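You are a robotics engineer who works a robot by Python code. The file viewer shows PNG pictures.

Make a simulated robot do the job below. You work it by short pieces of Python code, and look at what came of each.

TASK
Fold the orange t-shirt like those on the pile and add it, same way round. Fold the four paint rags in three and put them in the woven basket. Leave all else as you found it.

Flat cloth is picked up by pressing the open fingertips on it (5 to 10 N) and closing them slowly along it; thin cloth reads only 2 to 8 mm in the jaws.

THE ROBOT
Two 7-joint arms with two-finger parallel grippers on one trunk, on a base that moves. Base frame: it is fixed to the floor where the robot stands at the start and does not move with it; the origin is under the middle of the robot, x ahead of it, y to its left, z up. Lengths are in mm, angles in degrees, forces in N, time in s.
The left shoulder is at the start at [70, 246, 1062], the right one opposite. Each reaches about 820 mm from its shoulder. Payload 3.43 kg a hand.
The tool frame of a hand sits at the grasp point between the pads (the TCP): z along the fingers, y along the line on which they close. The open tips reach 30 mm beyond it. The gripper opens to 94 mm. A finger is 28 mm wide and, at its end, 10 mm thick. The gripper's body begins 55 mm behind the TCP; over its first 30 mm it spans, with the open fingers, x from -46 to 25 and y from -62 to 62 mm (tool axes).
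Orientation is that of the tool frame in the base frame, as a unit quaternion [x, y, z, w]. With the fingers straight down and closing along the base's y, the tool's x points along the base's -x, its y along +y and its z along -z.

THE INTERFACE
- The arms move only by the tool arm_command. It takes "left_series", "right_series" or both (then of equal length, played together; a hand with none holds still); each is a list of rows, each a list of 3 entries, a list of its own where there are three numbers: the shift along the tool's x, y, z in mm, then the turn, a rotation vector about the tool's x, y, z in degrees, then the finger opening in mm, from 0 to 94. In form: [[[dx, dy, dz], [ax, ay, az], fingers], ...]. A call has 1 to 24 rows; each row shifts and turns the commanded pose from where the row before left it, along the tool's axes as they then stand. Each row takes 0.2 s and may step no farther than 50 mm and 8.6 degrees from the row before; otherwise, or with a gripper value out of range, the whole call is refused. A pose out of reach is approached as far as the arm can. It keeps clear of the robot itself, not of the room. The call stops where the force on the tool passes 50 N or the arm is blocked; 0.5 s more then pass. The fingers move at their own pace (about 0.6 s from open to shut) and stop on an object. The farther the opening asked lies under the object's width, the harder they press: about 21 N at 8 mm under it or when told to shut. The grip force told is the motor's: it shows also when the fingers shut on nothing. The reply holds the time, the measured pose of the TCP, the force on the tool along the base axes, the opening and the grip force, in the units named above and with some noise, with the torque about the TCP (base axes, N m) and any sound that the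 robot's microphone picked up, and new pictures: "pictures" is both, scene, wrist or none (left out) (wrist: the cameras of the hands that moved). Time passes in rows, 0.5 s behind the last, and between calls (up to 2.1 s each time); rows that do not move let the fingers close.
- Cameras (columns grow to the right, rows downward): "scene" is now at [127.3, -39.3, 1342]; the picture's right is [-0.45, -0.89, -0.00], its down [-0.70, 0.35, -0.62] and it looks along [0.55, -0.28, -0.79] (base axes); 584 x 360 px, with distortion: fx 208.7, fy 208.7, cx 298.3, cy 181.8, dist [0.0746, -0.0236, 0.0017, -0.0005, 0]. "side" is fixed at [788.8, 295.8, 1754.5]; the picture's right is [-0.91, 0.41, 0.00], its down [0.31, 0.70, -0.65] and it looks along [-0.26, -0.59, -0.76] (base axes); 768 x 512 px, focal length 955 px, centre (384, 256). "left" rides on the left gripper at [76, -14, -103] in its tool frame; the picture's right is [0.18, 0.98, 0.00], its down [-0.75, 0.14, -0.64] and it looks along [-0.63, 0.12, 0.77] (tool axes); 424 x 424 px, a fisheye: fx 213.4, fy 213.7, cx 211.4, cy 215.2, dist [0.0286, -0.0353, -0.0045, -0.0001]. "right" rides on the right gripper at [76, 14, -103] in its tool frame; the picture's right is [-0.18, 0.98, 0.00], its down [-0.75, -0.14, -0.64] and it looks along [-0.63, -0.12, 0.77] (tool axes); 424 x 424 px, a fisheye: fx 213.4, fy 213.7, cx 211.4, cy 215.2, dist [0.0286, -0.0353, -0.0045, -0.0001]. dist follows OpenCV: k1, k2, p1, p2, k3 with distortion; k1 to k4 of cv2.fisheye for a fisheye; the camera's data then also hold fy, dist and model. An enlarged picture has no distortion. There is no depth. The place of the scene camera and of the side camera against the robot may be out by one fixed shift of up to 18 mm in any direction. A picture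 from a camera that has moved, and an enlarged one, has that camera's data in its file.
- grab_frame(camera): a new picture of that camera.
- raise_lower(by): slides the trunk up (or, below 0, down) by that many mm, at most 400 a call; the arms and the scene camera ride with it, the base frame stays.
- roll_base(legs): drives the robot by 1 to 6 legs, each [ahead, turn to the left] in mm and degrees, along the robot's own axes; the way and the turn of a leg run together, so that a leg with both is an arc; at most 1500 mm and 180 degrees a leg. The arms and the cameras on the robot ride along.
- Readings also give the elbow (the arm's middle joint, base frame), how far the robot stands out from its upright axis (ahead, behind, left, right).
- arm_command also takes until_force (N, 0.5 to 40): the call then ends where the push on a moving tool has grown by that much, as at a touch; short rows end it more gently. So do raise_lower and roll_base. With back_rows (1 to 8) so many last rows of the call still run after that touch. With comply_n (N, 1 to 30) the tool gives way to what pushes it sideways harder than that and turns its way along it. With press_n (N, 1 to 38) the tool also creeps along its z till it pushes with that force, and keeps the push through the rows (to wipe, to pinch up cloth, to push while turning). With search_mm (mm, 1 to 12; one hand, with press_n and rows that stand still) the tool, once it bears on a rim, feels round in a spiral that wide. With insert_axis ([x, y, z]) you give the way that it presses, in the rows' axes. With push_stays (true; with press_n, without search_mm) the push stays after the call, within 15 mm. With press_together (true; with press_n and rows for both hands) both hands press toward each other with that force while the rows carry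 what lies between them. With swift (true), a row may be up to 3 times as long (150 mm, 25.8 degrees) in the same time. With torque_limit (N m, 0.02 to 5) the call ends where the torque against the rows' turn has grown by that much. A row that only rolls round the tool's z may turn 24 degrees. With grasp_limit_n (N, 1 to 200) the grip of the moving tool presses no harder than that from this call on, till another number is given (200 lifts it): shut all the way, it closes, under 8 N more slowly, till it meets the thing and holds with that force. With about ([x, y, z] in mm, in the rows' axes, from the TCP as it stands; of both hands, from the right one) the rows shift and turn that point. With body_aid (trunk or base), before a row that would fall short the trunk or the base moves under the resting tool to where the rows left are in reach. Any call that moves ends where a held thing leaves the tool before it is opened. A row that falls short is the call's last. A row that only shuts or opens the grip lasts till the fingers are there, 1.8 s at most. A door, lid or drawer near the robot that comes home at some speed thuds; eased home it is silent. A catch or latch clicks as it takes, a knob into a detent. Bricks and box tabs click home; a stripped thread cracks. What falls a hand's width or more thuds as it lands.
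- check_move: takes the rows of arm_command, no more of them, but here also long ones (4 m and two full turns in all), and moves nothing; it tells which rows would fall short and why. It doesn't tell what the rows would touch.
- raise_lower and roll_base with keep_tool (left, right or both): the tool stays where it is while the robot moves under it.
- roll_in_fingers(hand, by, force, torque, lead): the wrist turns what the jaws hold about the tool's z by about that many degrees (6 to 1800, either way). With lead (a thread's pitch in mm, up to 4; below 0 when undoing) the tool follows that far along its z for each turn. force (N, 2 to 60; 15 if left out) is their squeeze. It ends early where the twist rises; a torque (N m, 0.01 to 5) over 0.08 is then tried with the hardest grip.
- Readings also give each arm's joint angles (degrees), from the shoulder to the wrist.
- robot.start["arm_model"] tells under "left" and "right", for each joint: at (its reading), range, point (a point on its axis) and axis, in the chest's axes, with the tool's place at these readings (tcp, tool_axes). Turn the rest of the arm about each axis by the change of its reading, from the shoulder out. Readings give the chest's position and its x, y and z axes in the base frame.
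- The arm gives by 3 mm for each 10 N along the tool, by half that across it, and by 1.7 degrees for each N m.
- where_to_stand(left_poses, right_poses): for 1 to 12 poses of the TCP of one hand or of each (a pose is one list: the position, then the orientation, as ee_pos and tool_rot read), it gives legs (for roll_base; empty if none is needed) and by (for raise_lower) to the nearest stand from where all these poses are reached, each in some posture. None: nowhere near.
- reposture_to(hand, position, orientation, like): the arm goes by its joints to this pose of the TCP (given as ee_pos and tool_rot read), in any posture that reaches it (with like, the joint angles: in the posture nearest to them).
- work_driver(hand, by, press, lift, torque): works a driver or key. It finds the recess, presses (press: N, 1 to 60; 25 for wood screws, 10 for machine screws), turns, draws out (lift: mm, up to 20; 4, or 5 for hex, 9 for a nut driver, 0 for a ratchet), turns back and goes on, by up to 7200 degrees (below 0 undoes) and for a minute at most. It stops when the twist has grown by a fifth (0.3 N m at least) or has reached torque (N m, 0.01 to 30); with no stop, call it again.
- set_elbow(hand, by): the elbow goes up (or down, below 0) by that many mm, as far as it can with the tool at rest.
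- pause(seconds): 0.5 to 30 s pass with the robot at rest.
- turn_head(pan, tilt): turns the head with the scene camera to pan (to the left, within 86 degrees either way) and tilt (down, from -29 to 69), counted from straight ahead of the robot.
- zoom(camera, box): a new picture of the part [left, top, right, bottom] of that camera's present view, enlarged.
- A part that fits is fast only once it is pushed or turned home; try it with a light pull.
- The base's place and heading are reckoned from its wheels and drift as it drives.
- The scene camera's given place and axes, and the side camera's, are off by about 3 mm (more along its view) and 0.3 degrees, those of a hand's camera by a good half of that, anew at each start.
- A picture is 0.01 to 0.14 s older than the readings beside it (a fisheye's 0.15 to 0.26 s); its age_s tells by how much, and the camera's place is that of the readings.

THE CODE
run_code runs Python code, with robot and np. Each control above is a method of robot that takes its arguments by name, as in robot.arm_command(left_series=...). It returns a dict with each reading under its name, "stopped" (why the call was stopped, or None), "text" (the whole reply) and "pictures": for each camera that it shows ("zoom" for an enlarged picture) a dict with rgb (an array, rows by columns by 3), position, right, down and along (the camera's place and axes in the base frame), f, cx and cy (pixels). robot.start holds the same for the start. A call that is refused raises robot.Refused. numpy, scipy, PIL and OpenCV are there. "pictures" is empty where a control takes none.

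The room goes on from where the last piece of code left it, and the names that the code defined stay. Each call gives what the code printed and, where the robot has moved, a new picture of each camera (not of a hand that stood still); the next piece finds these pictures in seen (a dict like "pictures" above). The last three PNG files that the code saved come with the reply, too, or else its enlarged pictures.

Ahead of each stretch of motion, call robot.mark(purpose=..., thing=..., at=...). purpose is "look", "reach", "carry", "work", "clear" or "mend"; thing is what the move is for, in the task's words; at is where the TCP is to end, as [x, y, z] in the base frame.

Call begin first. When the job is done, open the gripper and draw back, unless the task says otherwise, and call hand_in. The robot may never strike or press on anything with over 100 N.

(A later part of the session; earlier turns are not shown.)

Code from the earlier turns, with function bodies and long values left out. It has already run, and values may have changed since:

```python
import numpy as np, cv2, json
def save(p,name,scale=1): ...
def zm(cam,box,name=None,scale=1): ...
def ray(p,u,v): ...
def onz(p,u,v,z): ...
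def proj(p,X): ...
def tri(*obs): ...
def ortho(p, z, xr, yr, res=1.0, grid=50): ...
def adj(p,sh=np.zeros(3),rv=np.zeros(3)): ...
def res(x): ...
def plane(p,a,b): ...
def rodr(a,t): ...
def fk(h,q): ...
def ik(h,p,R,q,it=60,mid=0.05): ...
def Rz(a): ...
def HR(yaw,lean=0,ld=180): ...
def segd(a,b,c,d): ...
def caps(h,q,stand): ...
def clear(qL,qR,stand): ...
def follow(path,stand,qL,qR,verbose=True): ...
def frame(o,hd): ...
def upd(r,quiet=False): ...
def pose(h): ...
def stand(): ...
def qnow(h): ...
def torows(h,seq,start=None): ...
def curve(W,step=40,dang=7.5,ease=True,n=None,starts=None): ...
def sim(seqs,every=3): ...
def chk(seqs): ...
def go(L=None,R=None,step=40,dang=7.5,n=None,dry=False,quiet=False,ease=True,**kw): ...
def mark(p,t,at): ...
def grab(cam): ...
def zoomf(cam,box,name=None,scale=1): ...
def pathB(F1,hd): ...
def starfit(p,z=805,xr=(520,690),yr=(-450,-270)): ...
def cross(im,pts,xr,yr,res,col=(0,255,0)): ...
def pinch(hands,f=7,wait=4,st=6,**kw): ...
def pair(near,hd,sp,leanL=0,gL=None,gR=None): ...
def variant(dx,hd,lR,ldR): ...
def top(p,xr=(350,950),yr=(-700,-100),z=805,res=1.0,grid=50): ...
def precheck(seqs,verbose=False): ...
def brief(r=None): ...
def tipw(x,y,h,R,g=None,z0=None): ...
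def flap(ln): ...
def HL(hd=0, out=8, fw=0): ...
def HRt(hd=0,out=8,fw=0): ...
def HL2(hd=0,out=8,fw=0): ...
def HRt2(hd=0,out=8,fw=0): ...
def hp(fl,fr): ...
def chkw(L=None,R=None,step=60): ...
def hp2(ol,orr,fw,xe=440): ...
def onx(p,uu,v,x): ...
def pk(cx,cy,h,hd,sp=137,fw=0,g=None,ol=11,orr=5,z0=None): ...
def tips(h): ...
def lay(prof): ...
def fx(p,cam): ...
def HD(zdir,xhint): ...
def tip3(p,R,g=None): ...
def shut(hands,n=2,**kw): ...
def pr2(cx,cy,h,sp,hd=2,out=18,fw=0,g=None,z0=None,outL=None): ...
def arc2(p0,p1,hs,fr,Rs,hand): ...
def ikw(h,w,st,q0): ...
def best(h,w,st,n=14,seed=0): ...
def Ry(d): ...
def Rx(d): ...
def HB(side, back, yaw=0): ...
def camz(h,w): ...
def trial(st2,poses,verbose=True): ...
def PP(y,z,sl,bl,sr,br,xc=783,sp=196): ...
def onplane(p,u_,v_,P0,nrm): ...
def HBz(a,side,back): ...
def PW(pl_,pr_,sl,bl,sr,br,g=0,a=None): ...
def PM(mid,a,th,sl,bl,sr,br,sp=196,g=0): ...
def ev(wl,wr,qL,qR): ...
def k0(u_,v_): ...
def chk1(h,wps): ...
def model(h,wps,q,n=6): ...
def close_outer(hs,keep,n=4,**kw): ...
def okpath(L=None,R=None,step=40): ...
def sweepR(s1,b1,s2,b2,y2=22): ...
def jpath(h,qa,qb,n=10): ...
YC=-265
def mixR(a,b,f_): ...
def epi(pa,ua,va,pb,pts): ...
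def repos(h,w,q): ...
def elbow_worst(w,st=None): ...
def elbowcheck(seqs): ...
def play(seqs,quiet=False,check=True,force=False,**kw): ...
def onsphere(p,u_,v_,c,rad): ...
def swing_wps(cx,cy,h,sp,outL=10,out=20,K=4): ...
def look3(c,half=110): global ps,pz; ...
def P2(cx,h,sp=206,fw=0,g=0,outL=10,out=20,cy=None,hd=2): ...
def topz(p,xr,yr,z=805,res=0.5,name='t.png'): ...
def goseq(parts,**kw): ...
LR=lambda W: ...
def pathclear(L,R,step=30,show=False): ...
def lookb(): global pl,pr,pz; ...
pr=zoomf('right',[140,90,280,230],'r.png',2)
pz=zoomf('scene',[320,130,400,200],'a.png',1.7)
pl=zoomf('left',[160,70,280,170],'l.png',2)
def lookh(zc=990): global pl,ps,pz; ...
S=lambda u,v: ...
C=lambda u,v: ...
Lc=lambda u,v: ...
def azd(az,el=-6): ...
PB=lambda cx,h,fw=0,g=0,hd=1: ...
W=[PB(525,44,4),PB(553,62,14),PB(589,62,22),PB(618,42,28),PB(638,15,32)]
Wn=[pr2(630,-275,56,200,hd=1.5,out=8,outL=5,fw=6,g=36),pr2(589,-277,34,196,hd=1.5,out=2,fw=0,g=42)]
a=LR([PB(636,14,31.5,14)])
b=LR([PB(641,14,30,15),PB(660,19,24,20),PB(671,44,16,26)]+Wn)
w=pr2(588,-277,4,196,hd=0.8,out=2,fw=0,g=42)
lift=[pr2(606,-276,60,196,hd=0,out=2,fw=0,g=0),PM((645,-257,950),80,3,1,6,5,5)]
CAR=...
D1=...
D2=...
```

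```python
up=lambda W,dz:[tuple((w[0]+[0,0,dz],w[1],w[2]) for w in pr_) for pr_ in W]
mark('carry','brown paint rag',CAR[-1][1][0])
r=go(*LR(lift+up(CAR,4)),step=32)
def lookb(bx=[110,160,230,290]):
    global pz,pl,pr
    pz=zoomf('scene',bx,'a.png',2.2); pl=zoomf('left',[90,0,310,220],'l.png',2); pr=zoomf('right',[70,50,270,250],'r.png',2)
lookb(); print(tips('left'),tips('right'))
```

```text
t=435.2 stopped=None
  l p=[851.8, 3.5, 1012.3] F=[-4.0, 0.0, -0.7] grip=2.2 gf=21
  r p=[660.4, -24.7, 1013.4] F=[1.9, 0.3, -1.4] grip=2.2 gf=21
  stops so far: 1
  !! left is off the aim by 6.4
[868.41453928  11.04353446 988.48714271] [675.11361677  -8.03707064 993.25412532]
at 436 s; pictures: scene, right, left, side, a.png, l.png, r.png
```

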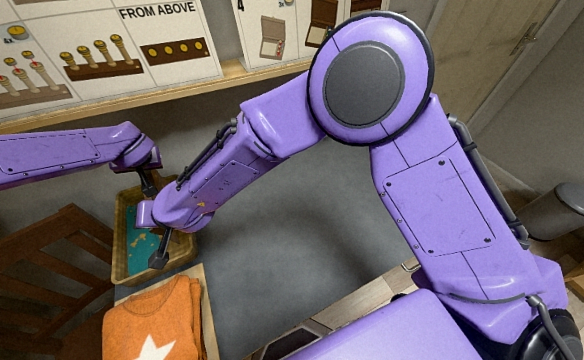

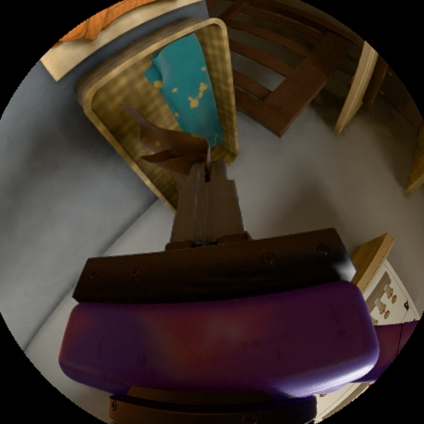

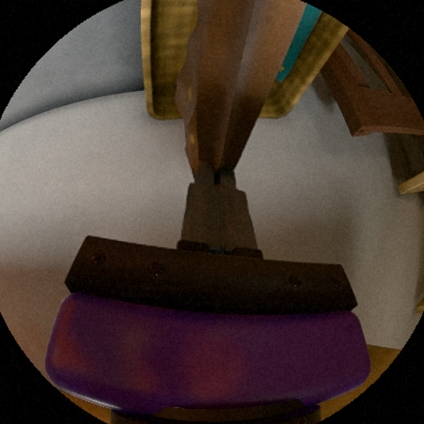

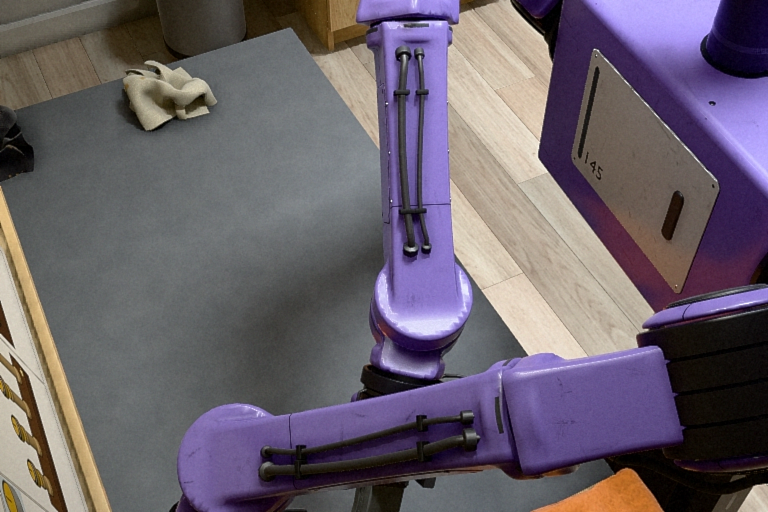

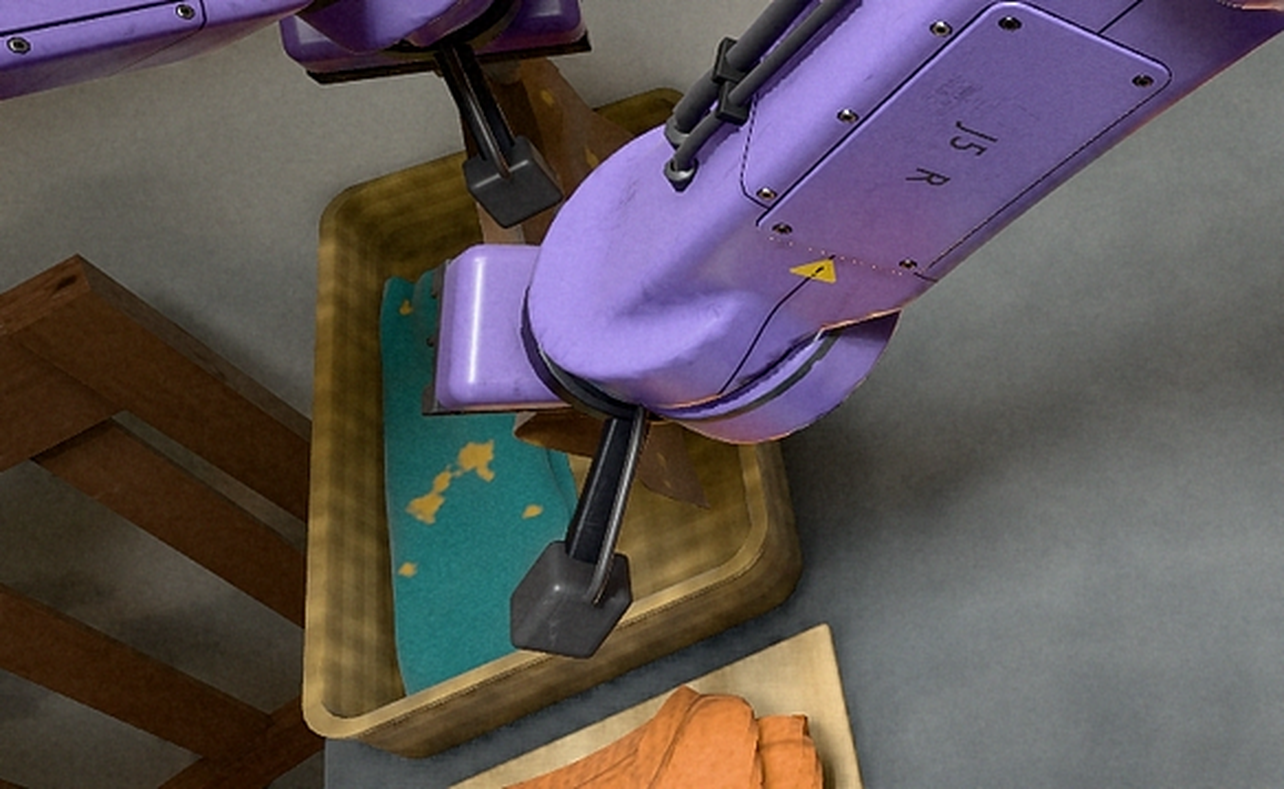

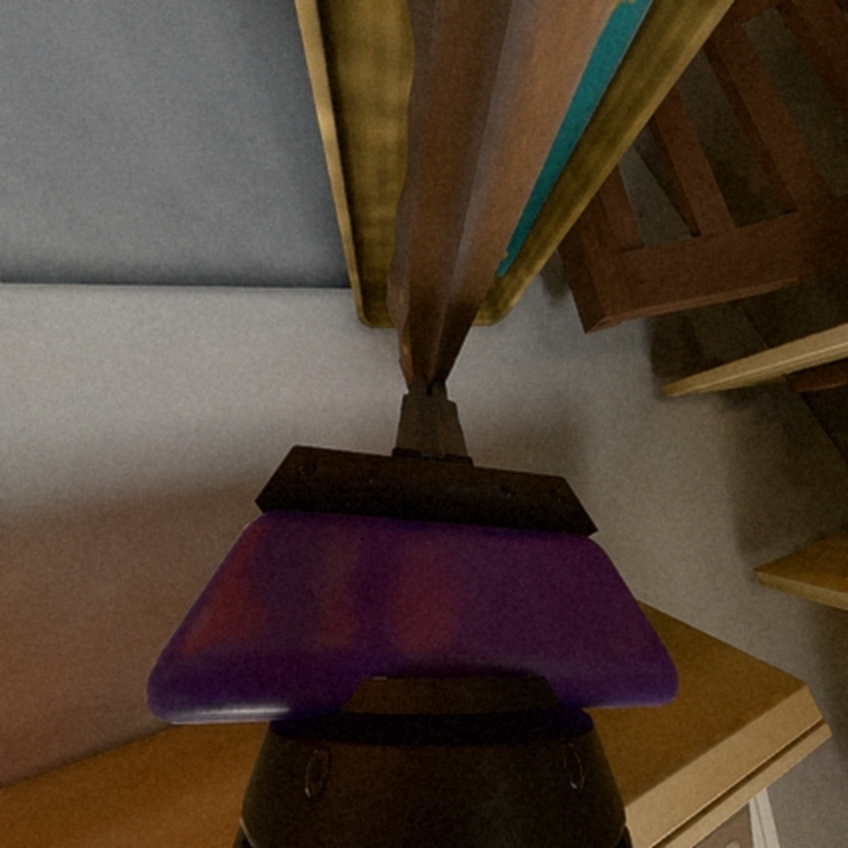

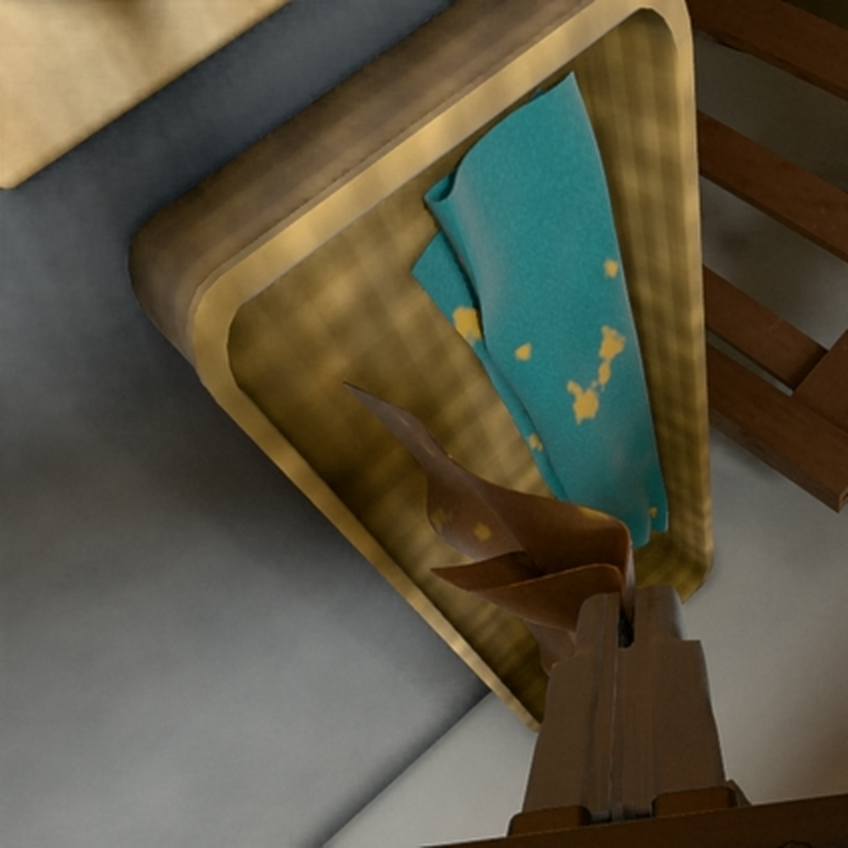

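```python
A2=lambda u,v:(pz,u/2.2,v/2.2); R2=lambda u,v:(pr,u/2,v/2); L2=lambda u,v:(pl,u/2,v/2)
print('near bottom',tri(A2(709,508),R2(344,382)))
for z in (840,850): print(z,[onz(pl,u/2,v/2,z).round() for u,v in [(388,300),(398,215),(408,120),(412,50)]],onz(pr,430/2,520/2,z).round(),onz(pr,545/2,665/2,z).round())
print('teal', [onz(pr,u/2,v/2,z).round() for u,v,z in [(412,272,809),(425,198,818),(572,72,820),(530,440,809),(667,530,818)]])
print('rim',[onz(pr,u/2,v/2,858).round() for u,v in [(228,350),(420,580),(540,715)]],[onz(pl,u/2,v/2,858).round() for u,v in [(316,5),(362,305)]])
```

```text
near bottom (array([698.2,   0. , 803.7]), [0.9, 0.9])
840 [array([928.,   4., 840.]), array([845.,  10., 840.]), array([799.,  13., 840.]), array([778.,  12., 840.])] [746.  -8. 840.] [909.   3. 840.]
850 [array([919.,   3., 850.]), array([840.,   8., 850.]), array([796.,  11., 850.]), array([776.,  10., 850.])] [737. -10. 850.] [893.   1. 850.]
teal [array([679.,  45., 809.]), array([658.,  58., 818.]), array([652., 129., 820.]), array([775.,  68., 809.]), array([916., 150., 818.])]
rim [array([642., -33., 858.]), array([752., -31., 858.]), array([927., -24., 858.])] [array([772., -32., 858.]), array([919., -27., 858.])]
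at 436 s; pictures: none, as the robot has not moved
```

```python
D1=[PW((868,-4,954),(673,-19,956),14,30,35,27,a=3),PW((868,24,912),(673,13,914),10,23,32,23,a=3),PW((869,66,886),(674,56,886),4,16,28,20,a=3)]
print(pathclear(*LR(D1),step=22))
mark('work','brown paint rag',D1[-1][1][0])
r=go(*LR(D1),step=22)
lookb(); print(tips('left'),tips('right'))
```

```text
{'arms': np.int64(38), 'shelf': np.int64(37), 'wall': np.int64(54), 'span': (np.int64(195), np.int64(196)), 'err': array([0, 0]), 'ok': 8}
t=439.1 stopped=None
  l p=[861.9, 63.2, 914.4] F=[-1.5, -0.3, -1.1] grip=2.2 gf=20
  r p=[662.6, 41.1, 910.0] F=[0.3, -0.4, -0.9] grip=2.2 gf=21
  stops so far: 1
[870.09657633  65.76652104 885.65579874] [672.16740087  54.93021234 885.15668969]
at 440 s; pictures: scene, right, left, side, a.png, l.png, r.png
```

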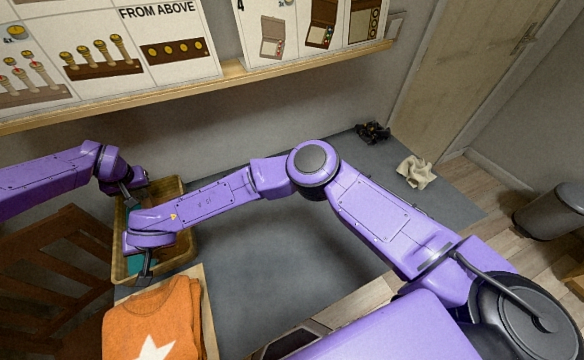

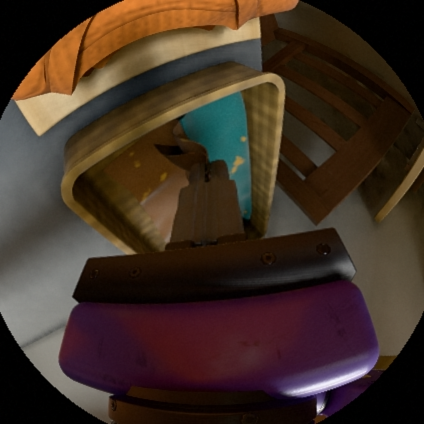

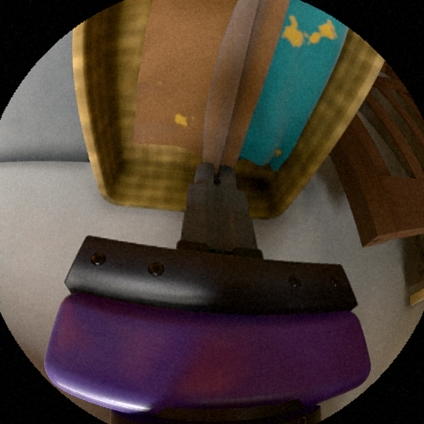

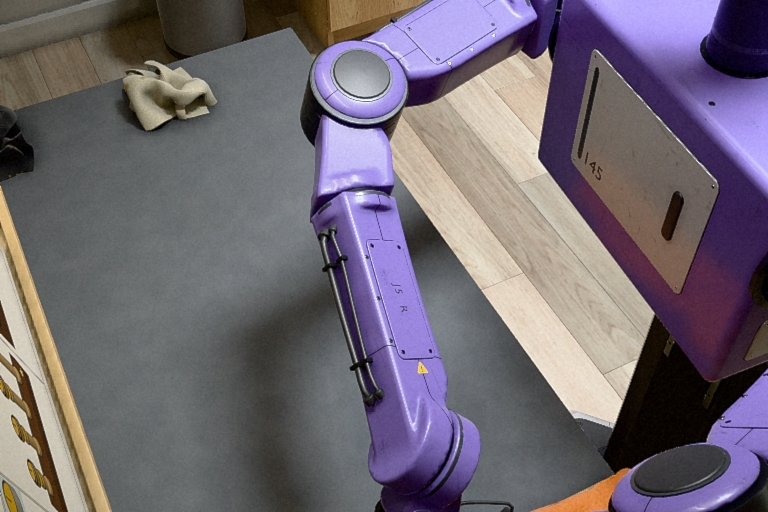

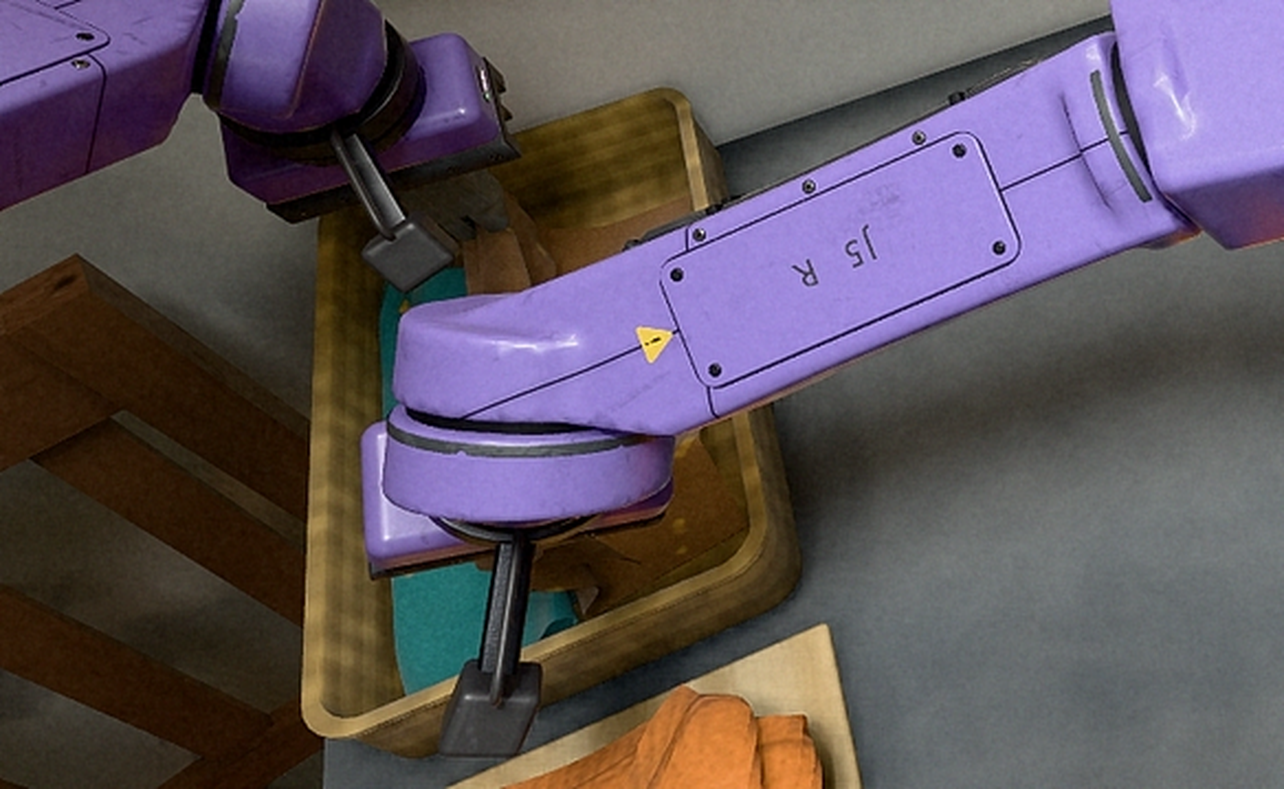

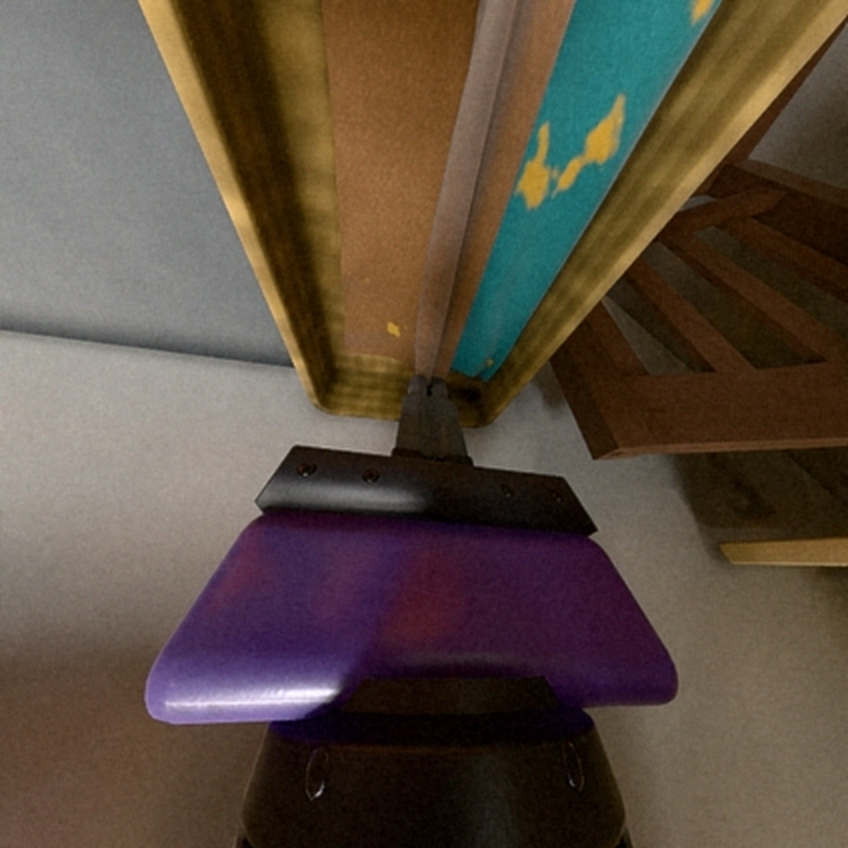

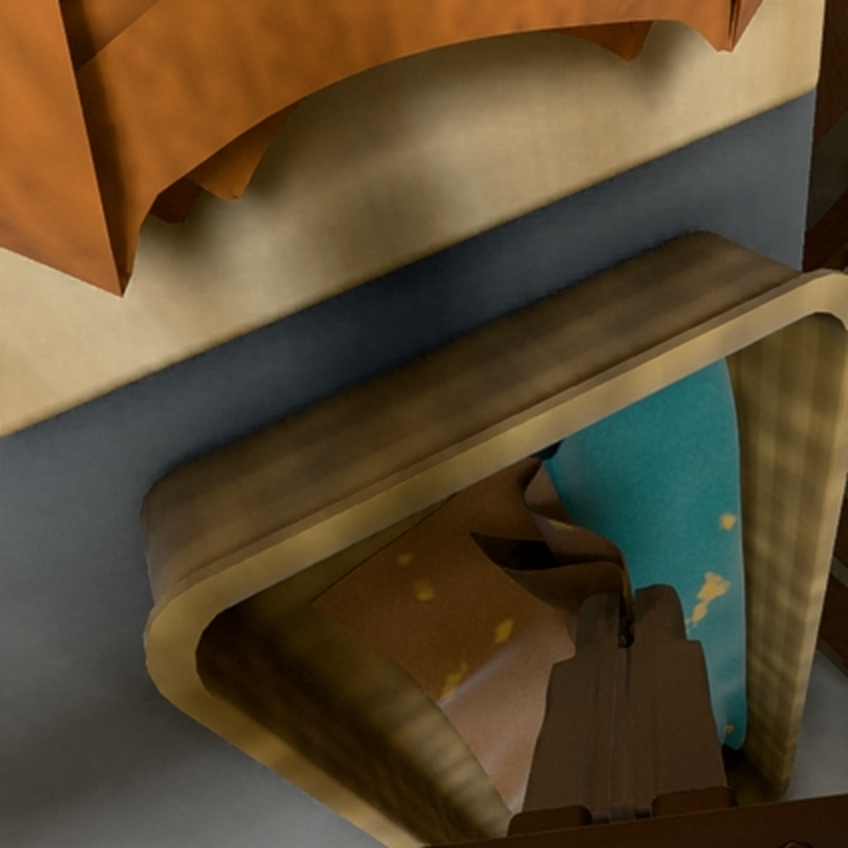

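```python
print('bottom',[onz(pl,u/2,v/2,809).round() for u,v in [(344,352),(340,230),(332,120),(322,3)]],[onz(pr,u/2,v/2,809).round() for u,v in [(312,602),(420,680),(500,800),(540,457)]])
print('flap edge',[[onz(pl,u/2,v/2,z).round() for u,v in [(415,350),(440,180),(478,5)]] for z in (820,)])
for x in (650,658,666): print('flap corner',onplane(pr,470/2,533/2,(x,0,0),np.array([1,0,0.])).round(),onplane(pr,525/2,495/2,(x,0,0),np.array([1,0,0.])).round(),onplane(pr,620/2,548/2,(x,0,0),np.array([1,0,0.])).round())
pr=zoomf('right',[140,120,230,200],'r.png',2)
```

```text
bottom [array([909., -10., 809.]), array([811.,  -4., 809.]), array([769.,  -3., 809.]), array([744.,  -3., 809.])] [array([675., -17., 809.]), array([725.,  -4., 809.]), array([830.,  -8., 809.]), array([663.,  66., 809.])]
flap edge [[array([883.,  62., 820.]), array([774.,  54., 820.]), array([732.,  55., 820.])]]
flap corner [650.  31. 847.] [650.  49. 842.] [650.  59. 876.]
flap corner [658.  33. 835.] [658.  52. 831.] [658.  63. 867.]
flap corner [666.  34. 824.] [666.  55. 819.] [666.  66. 859.]
at 440 s; pictures: r.png
```

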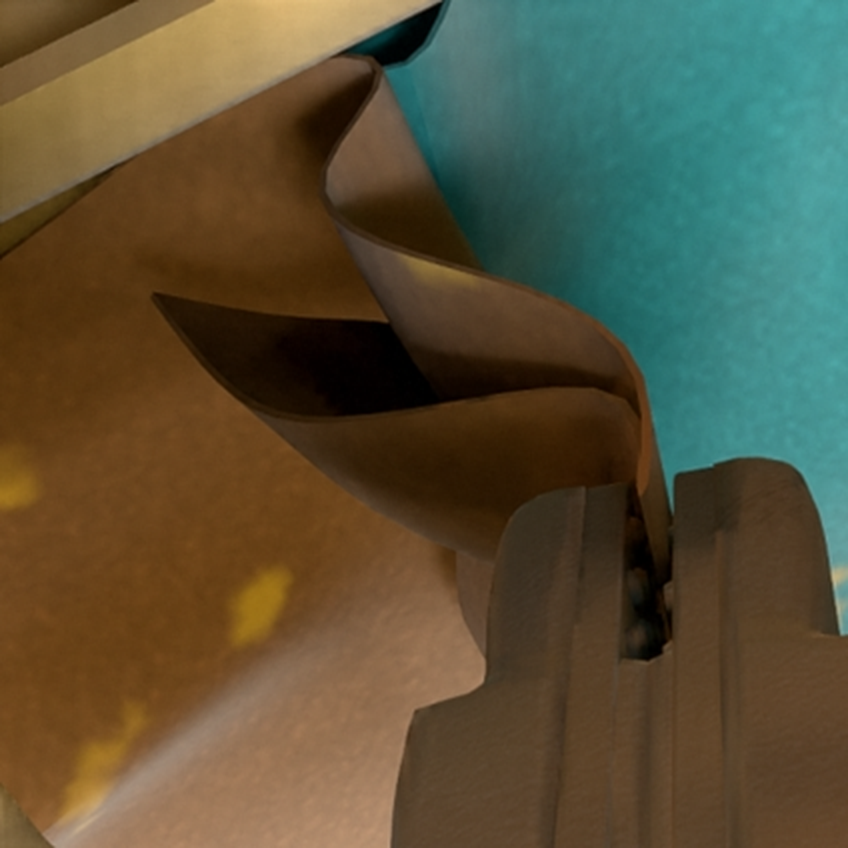

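```python
D2=[PW((869,80,881),(673,76,882),3,15,27,19,a=3),PW((869,78,873),(673,73,874),4,14,26,19,a=3),PW((868,62,866),(673,56,867),6,14,21,18,a=3),PW((868,38,851),(673,31,852),8,12,14,17,a=3),PW((867,10,826),(673,2,826),9,11,9,16,a=3)]
print(pathclear(*LR(D2),step=16))
mark('work','brown paint rag',D2[-1][1][0])
r=go(*LR(D2),step=16)
lookb(); print(tips('left'),tips('right'))
```

```text
{'arms': np.int64(23), 'shelf': np.int64(39), 'wall': np.int64(49), 'span': (np.int64(194), np.int64(197)), 'err': array([0, 0]), 'ok': 9}
t=442.2 stopped=None
  l p=[861.9, 4.8, 854.7] F=[-0.1, 0.2, -0.4] grip=2.2 gf=21
  r p=[665.2, -2.8, 854.5] F=[-0.4, 0.2, 0.1] grip=2.2 gf=21
  stops so far: 1
[867.23661051   9.59551586 825.57057131] [673.08773587   1.96935656 825.95114957]
at 442 s; pictures: scene, right, left, side, a.png, l.png, r.png
```

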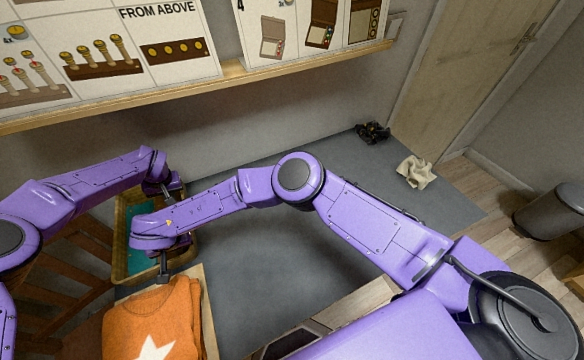

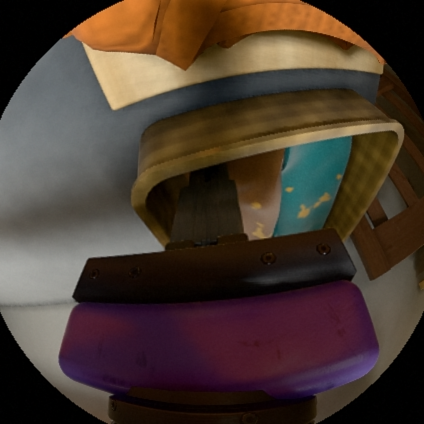

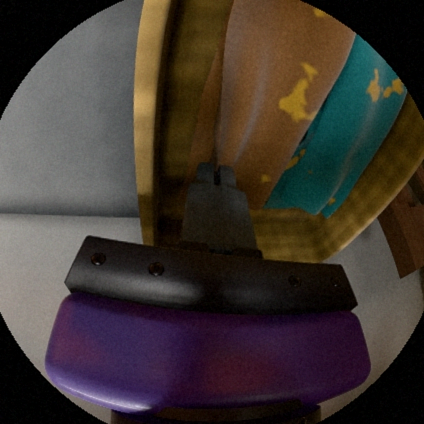

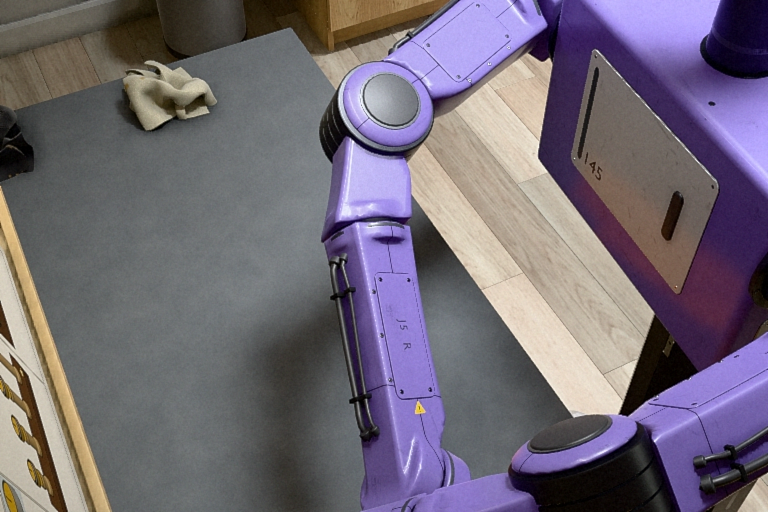

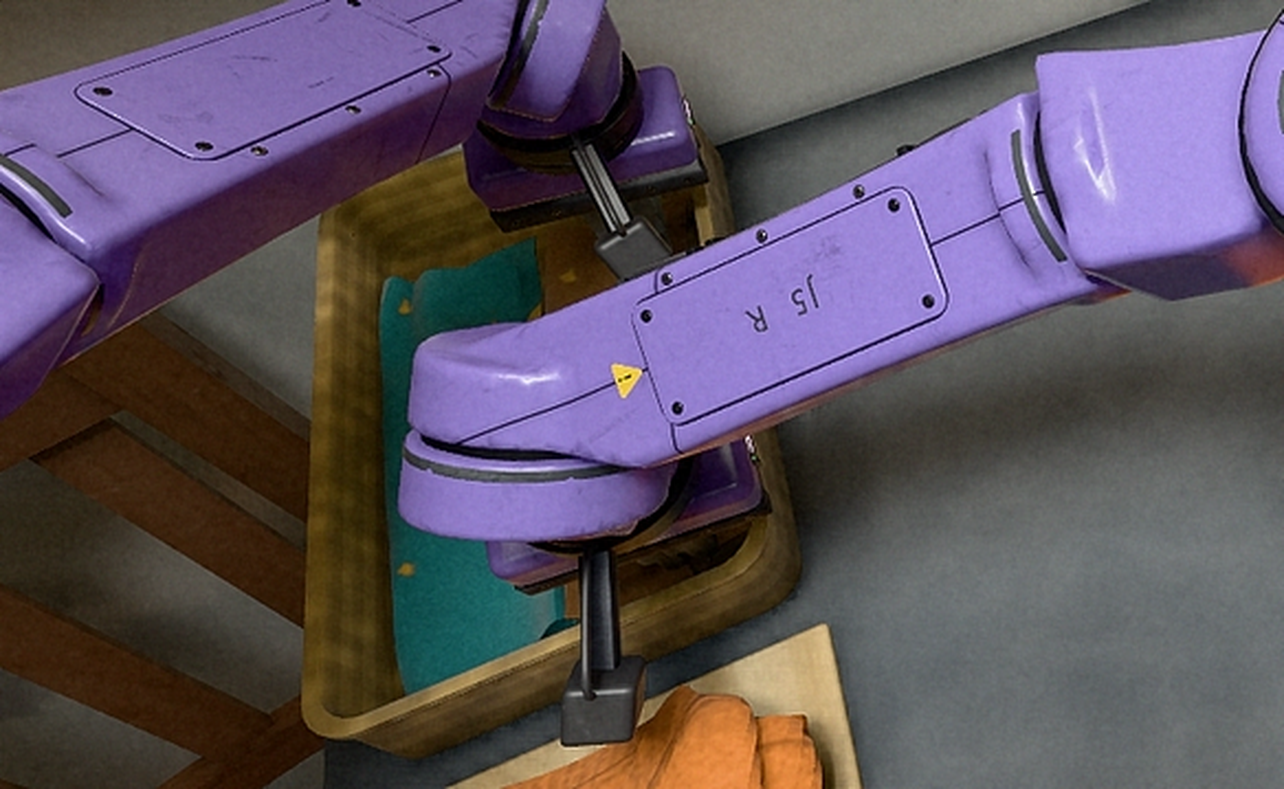

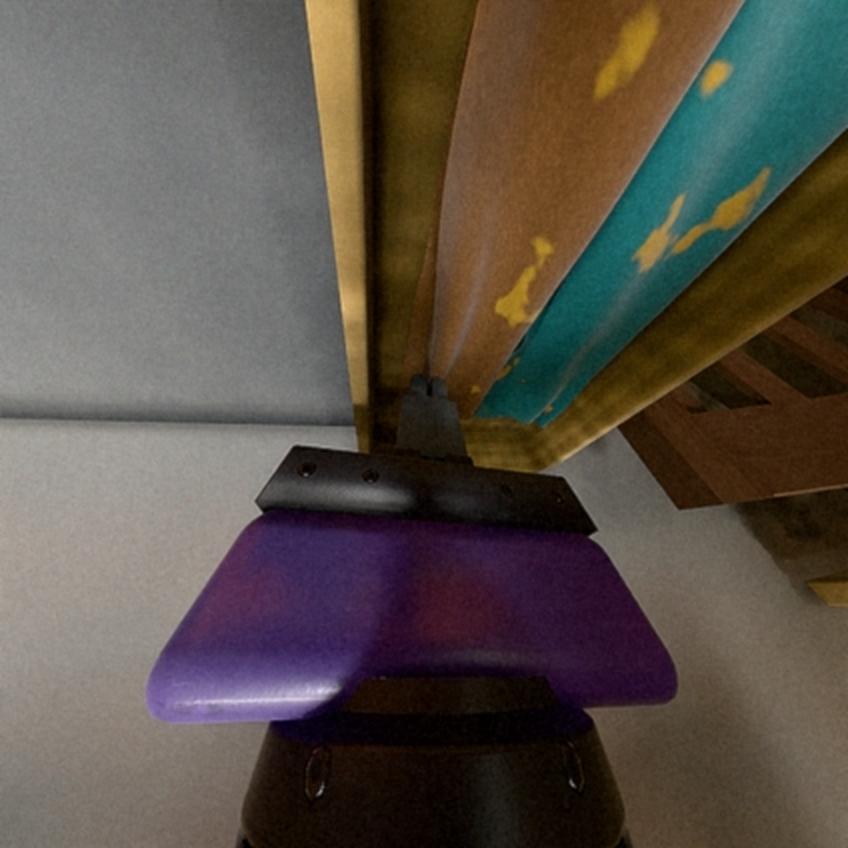

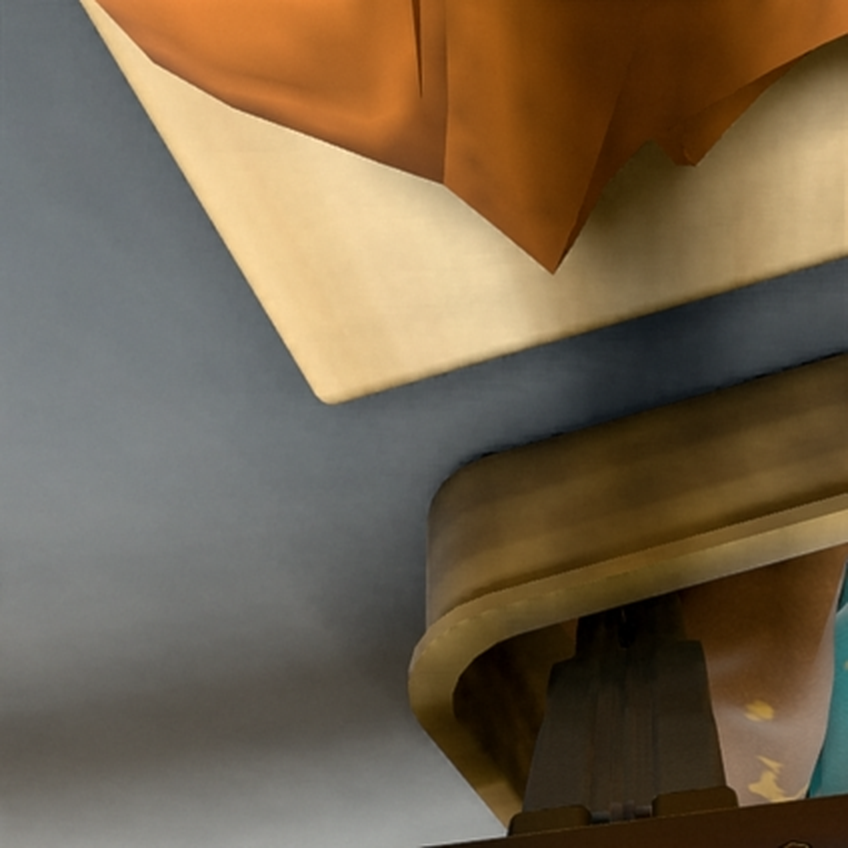

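```python
E1=[PW((867,10,825),(673,1,825),9,11,8,16,g=14,a=3)]
E2=[PW((867,7,828),(673,-2,828),7,11,6,16,g=15,a=3),PW((866,3,842),(673,-5,842),4,12,4,17,g=15,a=3),PW((864,3,872),(674,-6,872),4,16,10,20,g=16,a=3),PW((858,2,908),(675,-12,908),8,22,22,24,g=26,a=4)]
print(pathclear(*LR(E1+E2),step=20))
mark('clear','brown paint rag',E2[-1][1][0])
r=goseq([LR(E1)+(20,1),LR(E2)+(20,None)])
lookb()
```

```text
{'arms': np.int64(22), 'shelf': np.int64(43), 'wall': np.int64(50), 'span': (np.int64(184), np.int64(194)), 'err': array([0, 0]), 'ok': 7}
t=444.3 stopped=None
  l p=[846.4, -2.4, 935.7] F=[-0.1, 0.4, -1.6] grip=24.2 gf=0
  r p=[663.3, -23.4, 934.0] F=[-1.3, -0.1, -0.4] grip=27.3 gf=0
  stops so far: 1
at 444 s; pictures: scene, right, left, side, a.png, l.png, r.png
```

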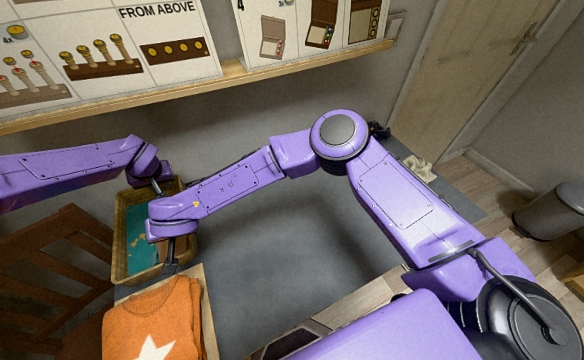

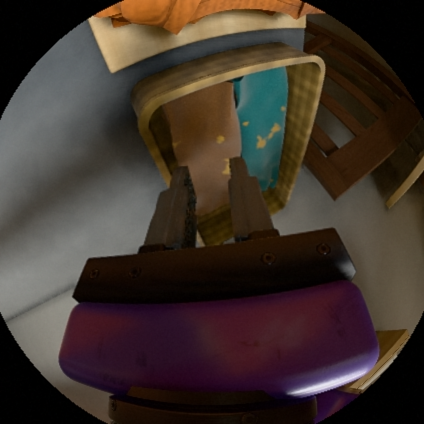

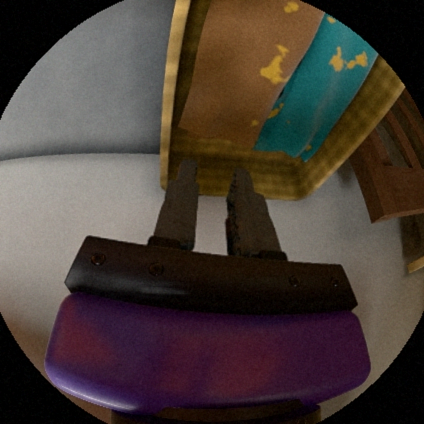

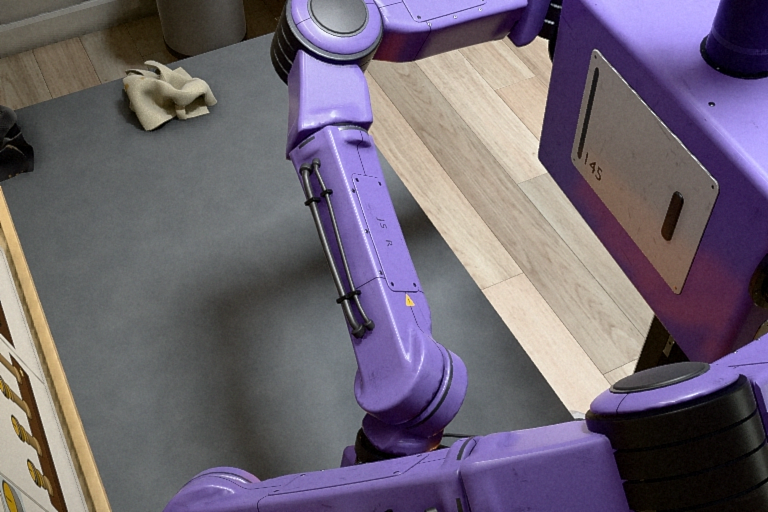

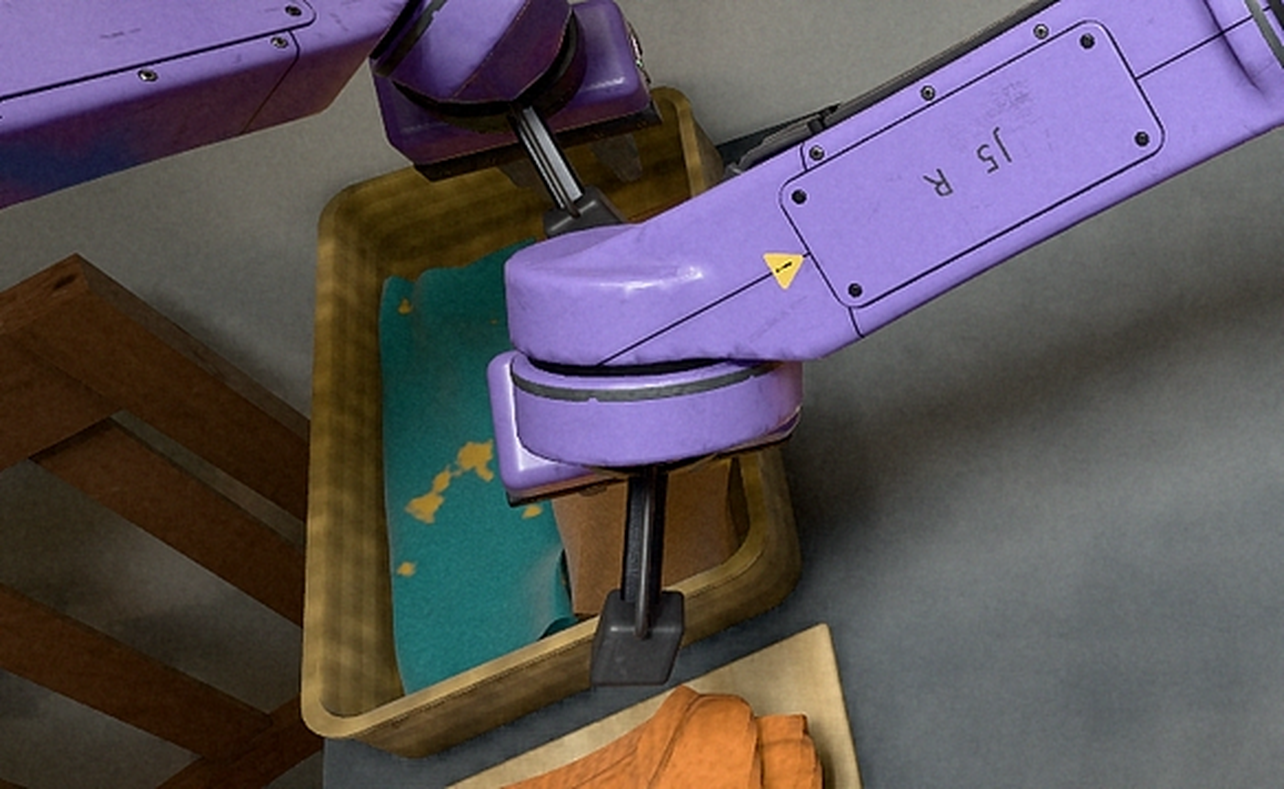

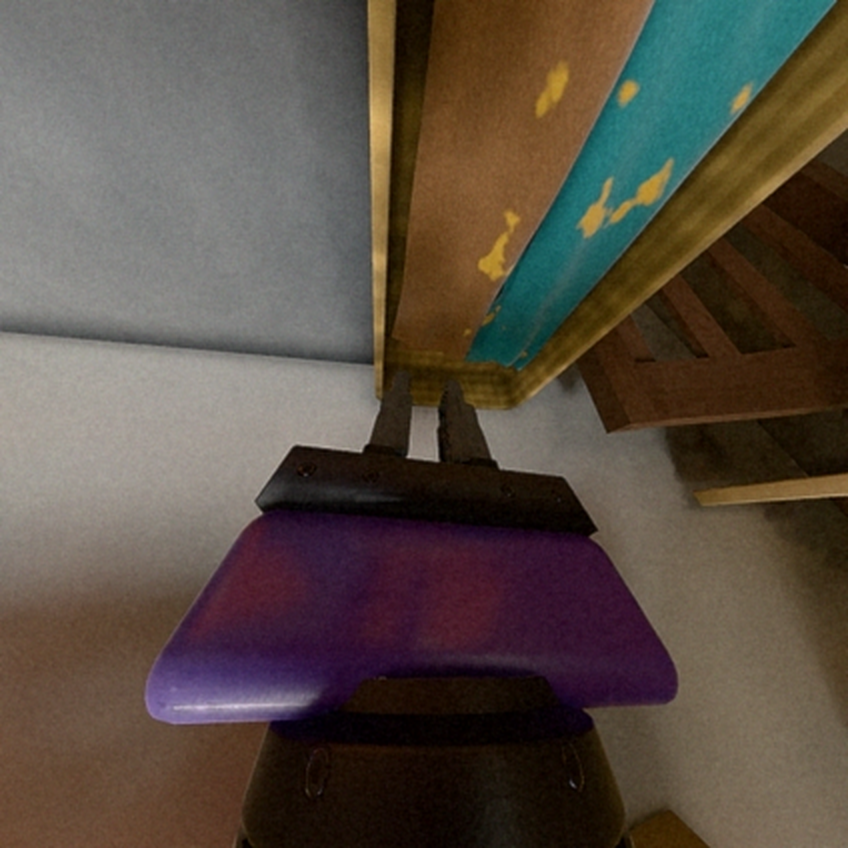

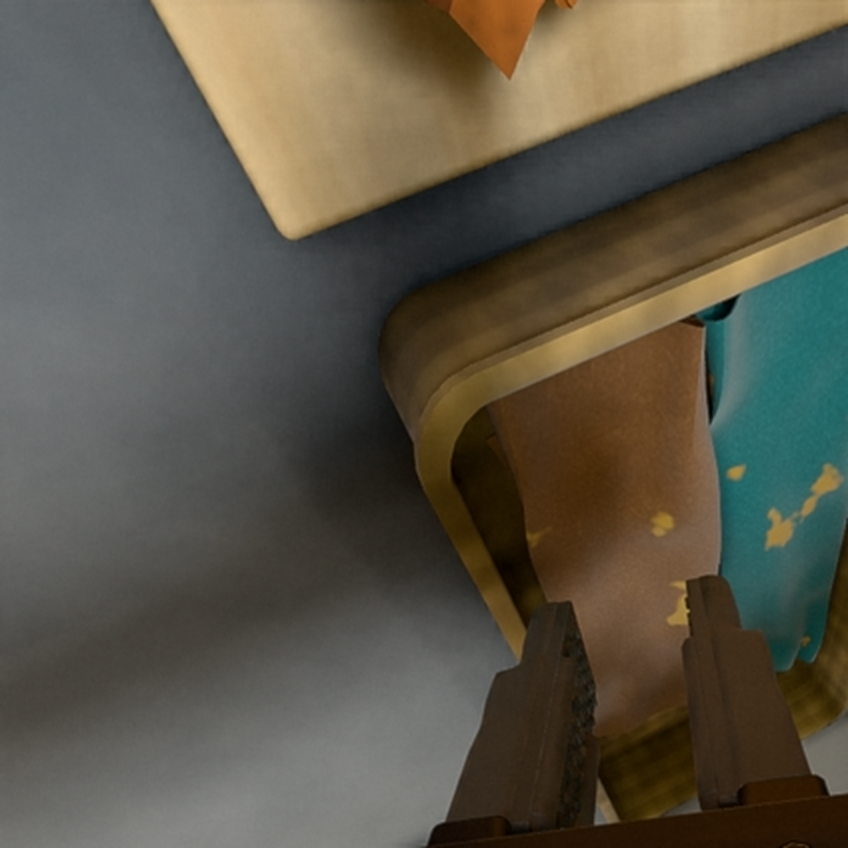

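```python
psc=zoomf('side',[112,50,228,140],'b.png',1.6); psb=zoomf('side',[0,95,100,190],'c.png',1.3)
pzc=zoomf('scene',[385,140,450,200],'a.png',1.5)
print(np.degrees(qnow('left')).round(),np.degrees(qnow('right')).round())
```

```text
[ 117.   17.   34.   77.   91.   55. -140.] [100.  -2.  68.  88.  59.  54. -94.]
at 444 s; pictures: b.png, c.png, a.png
```

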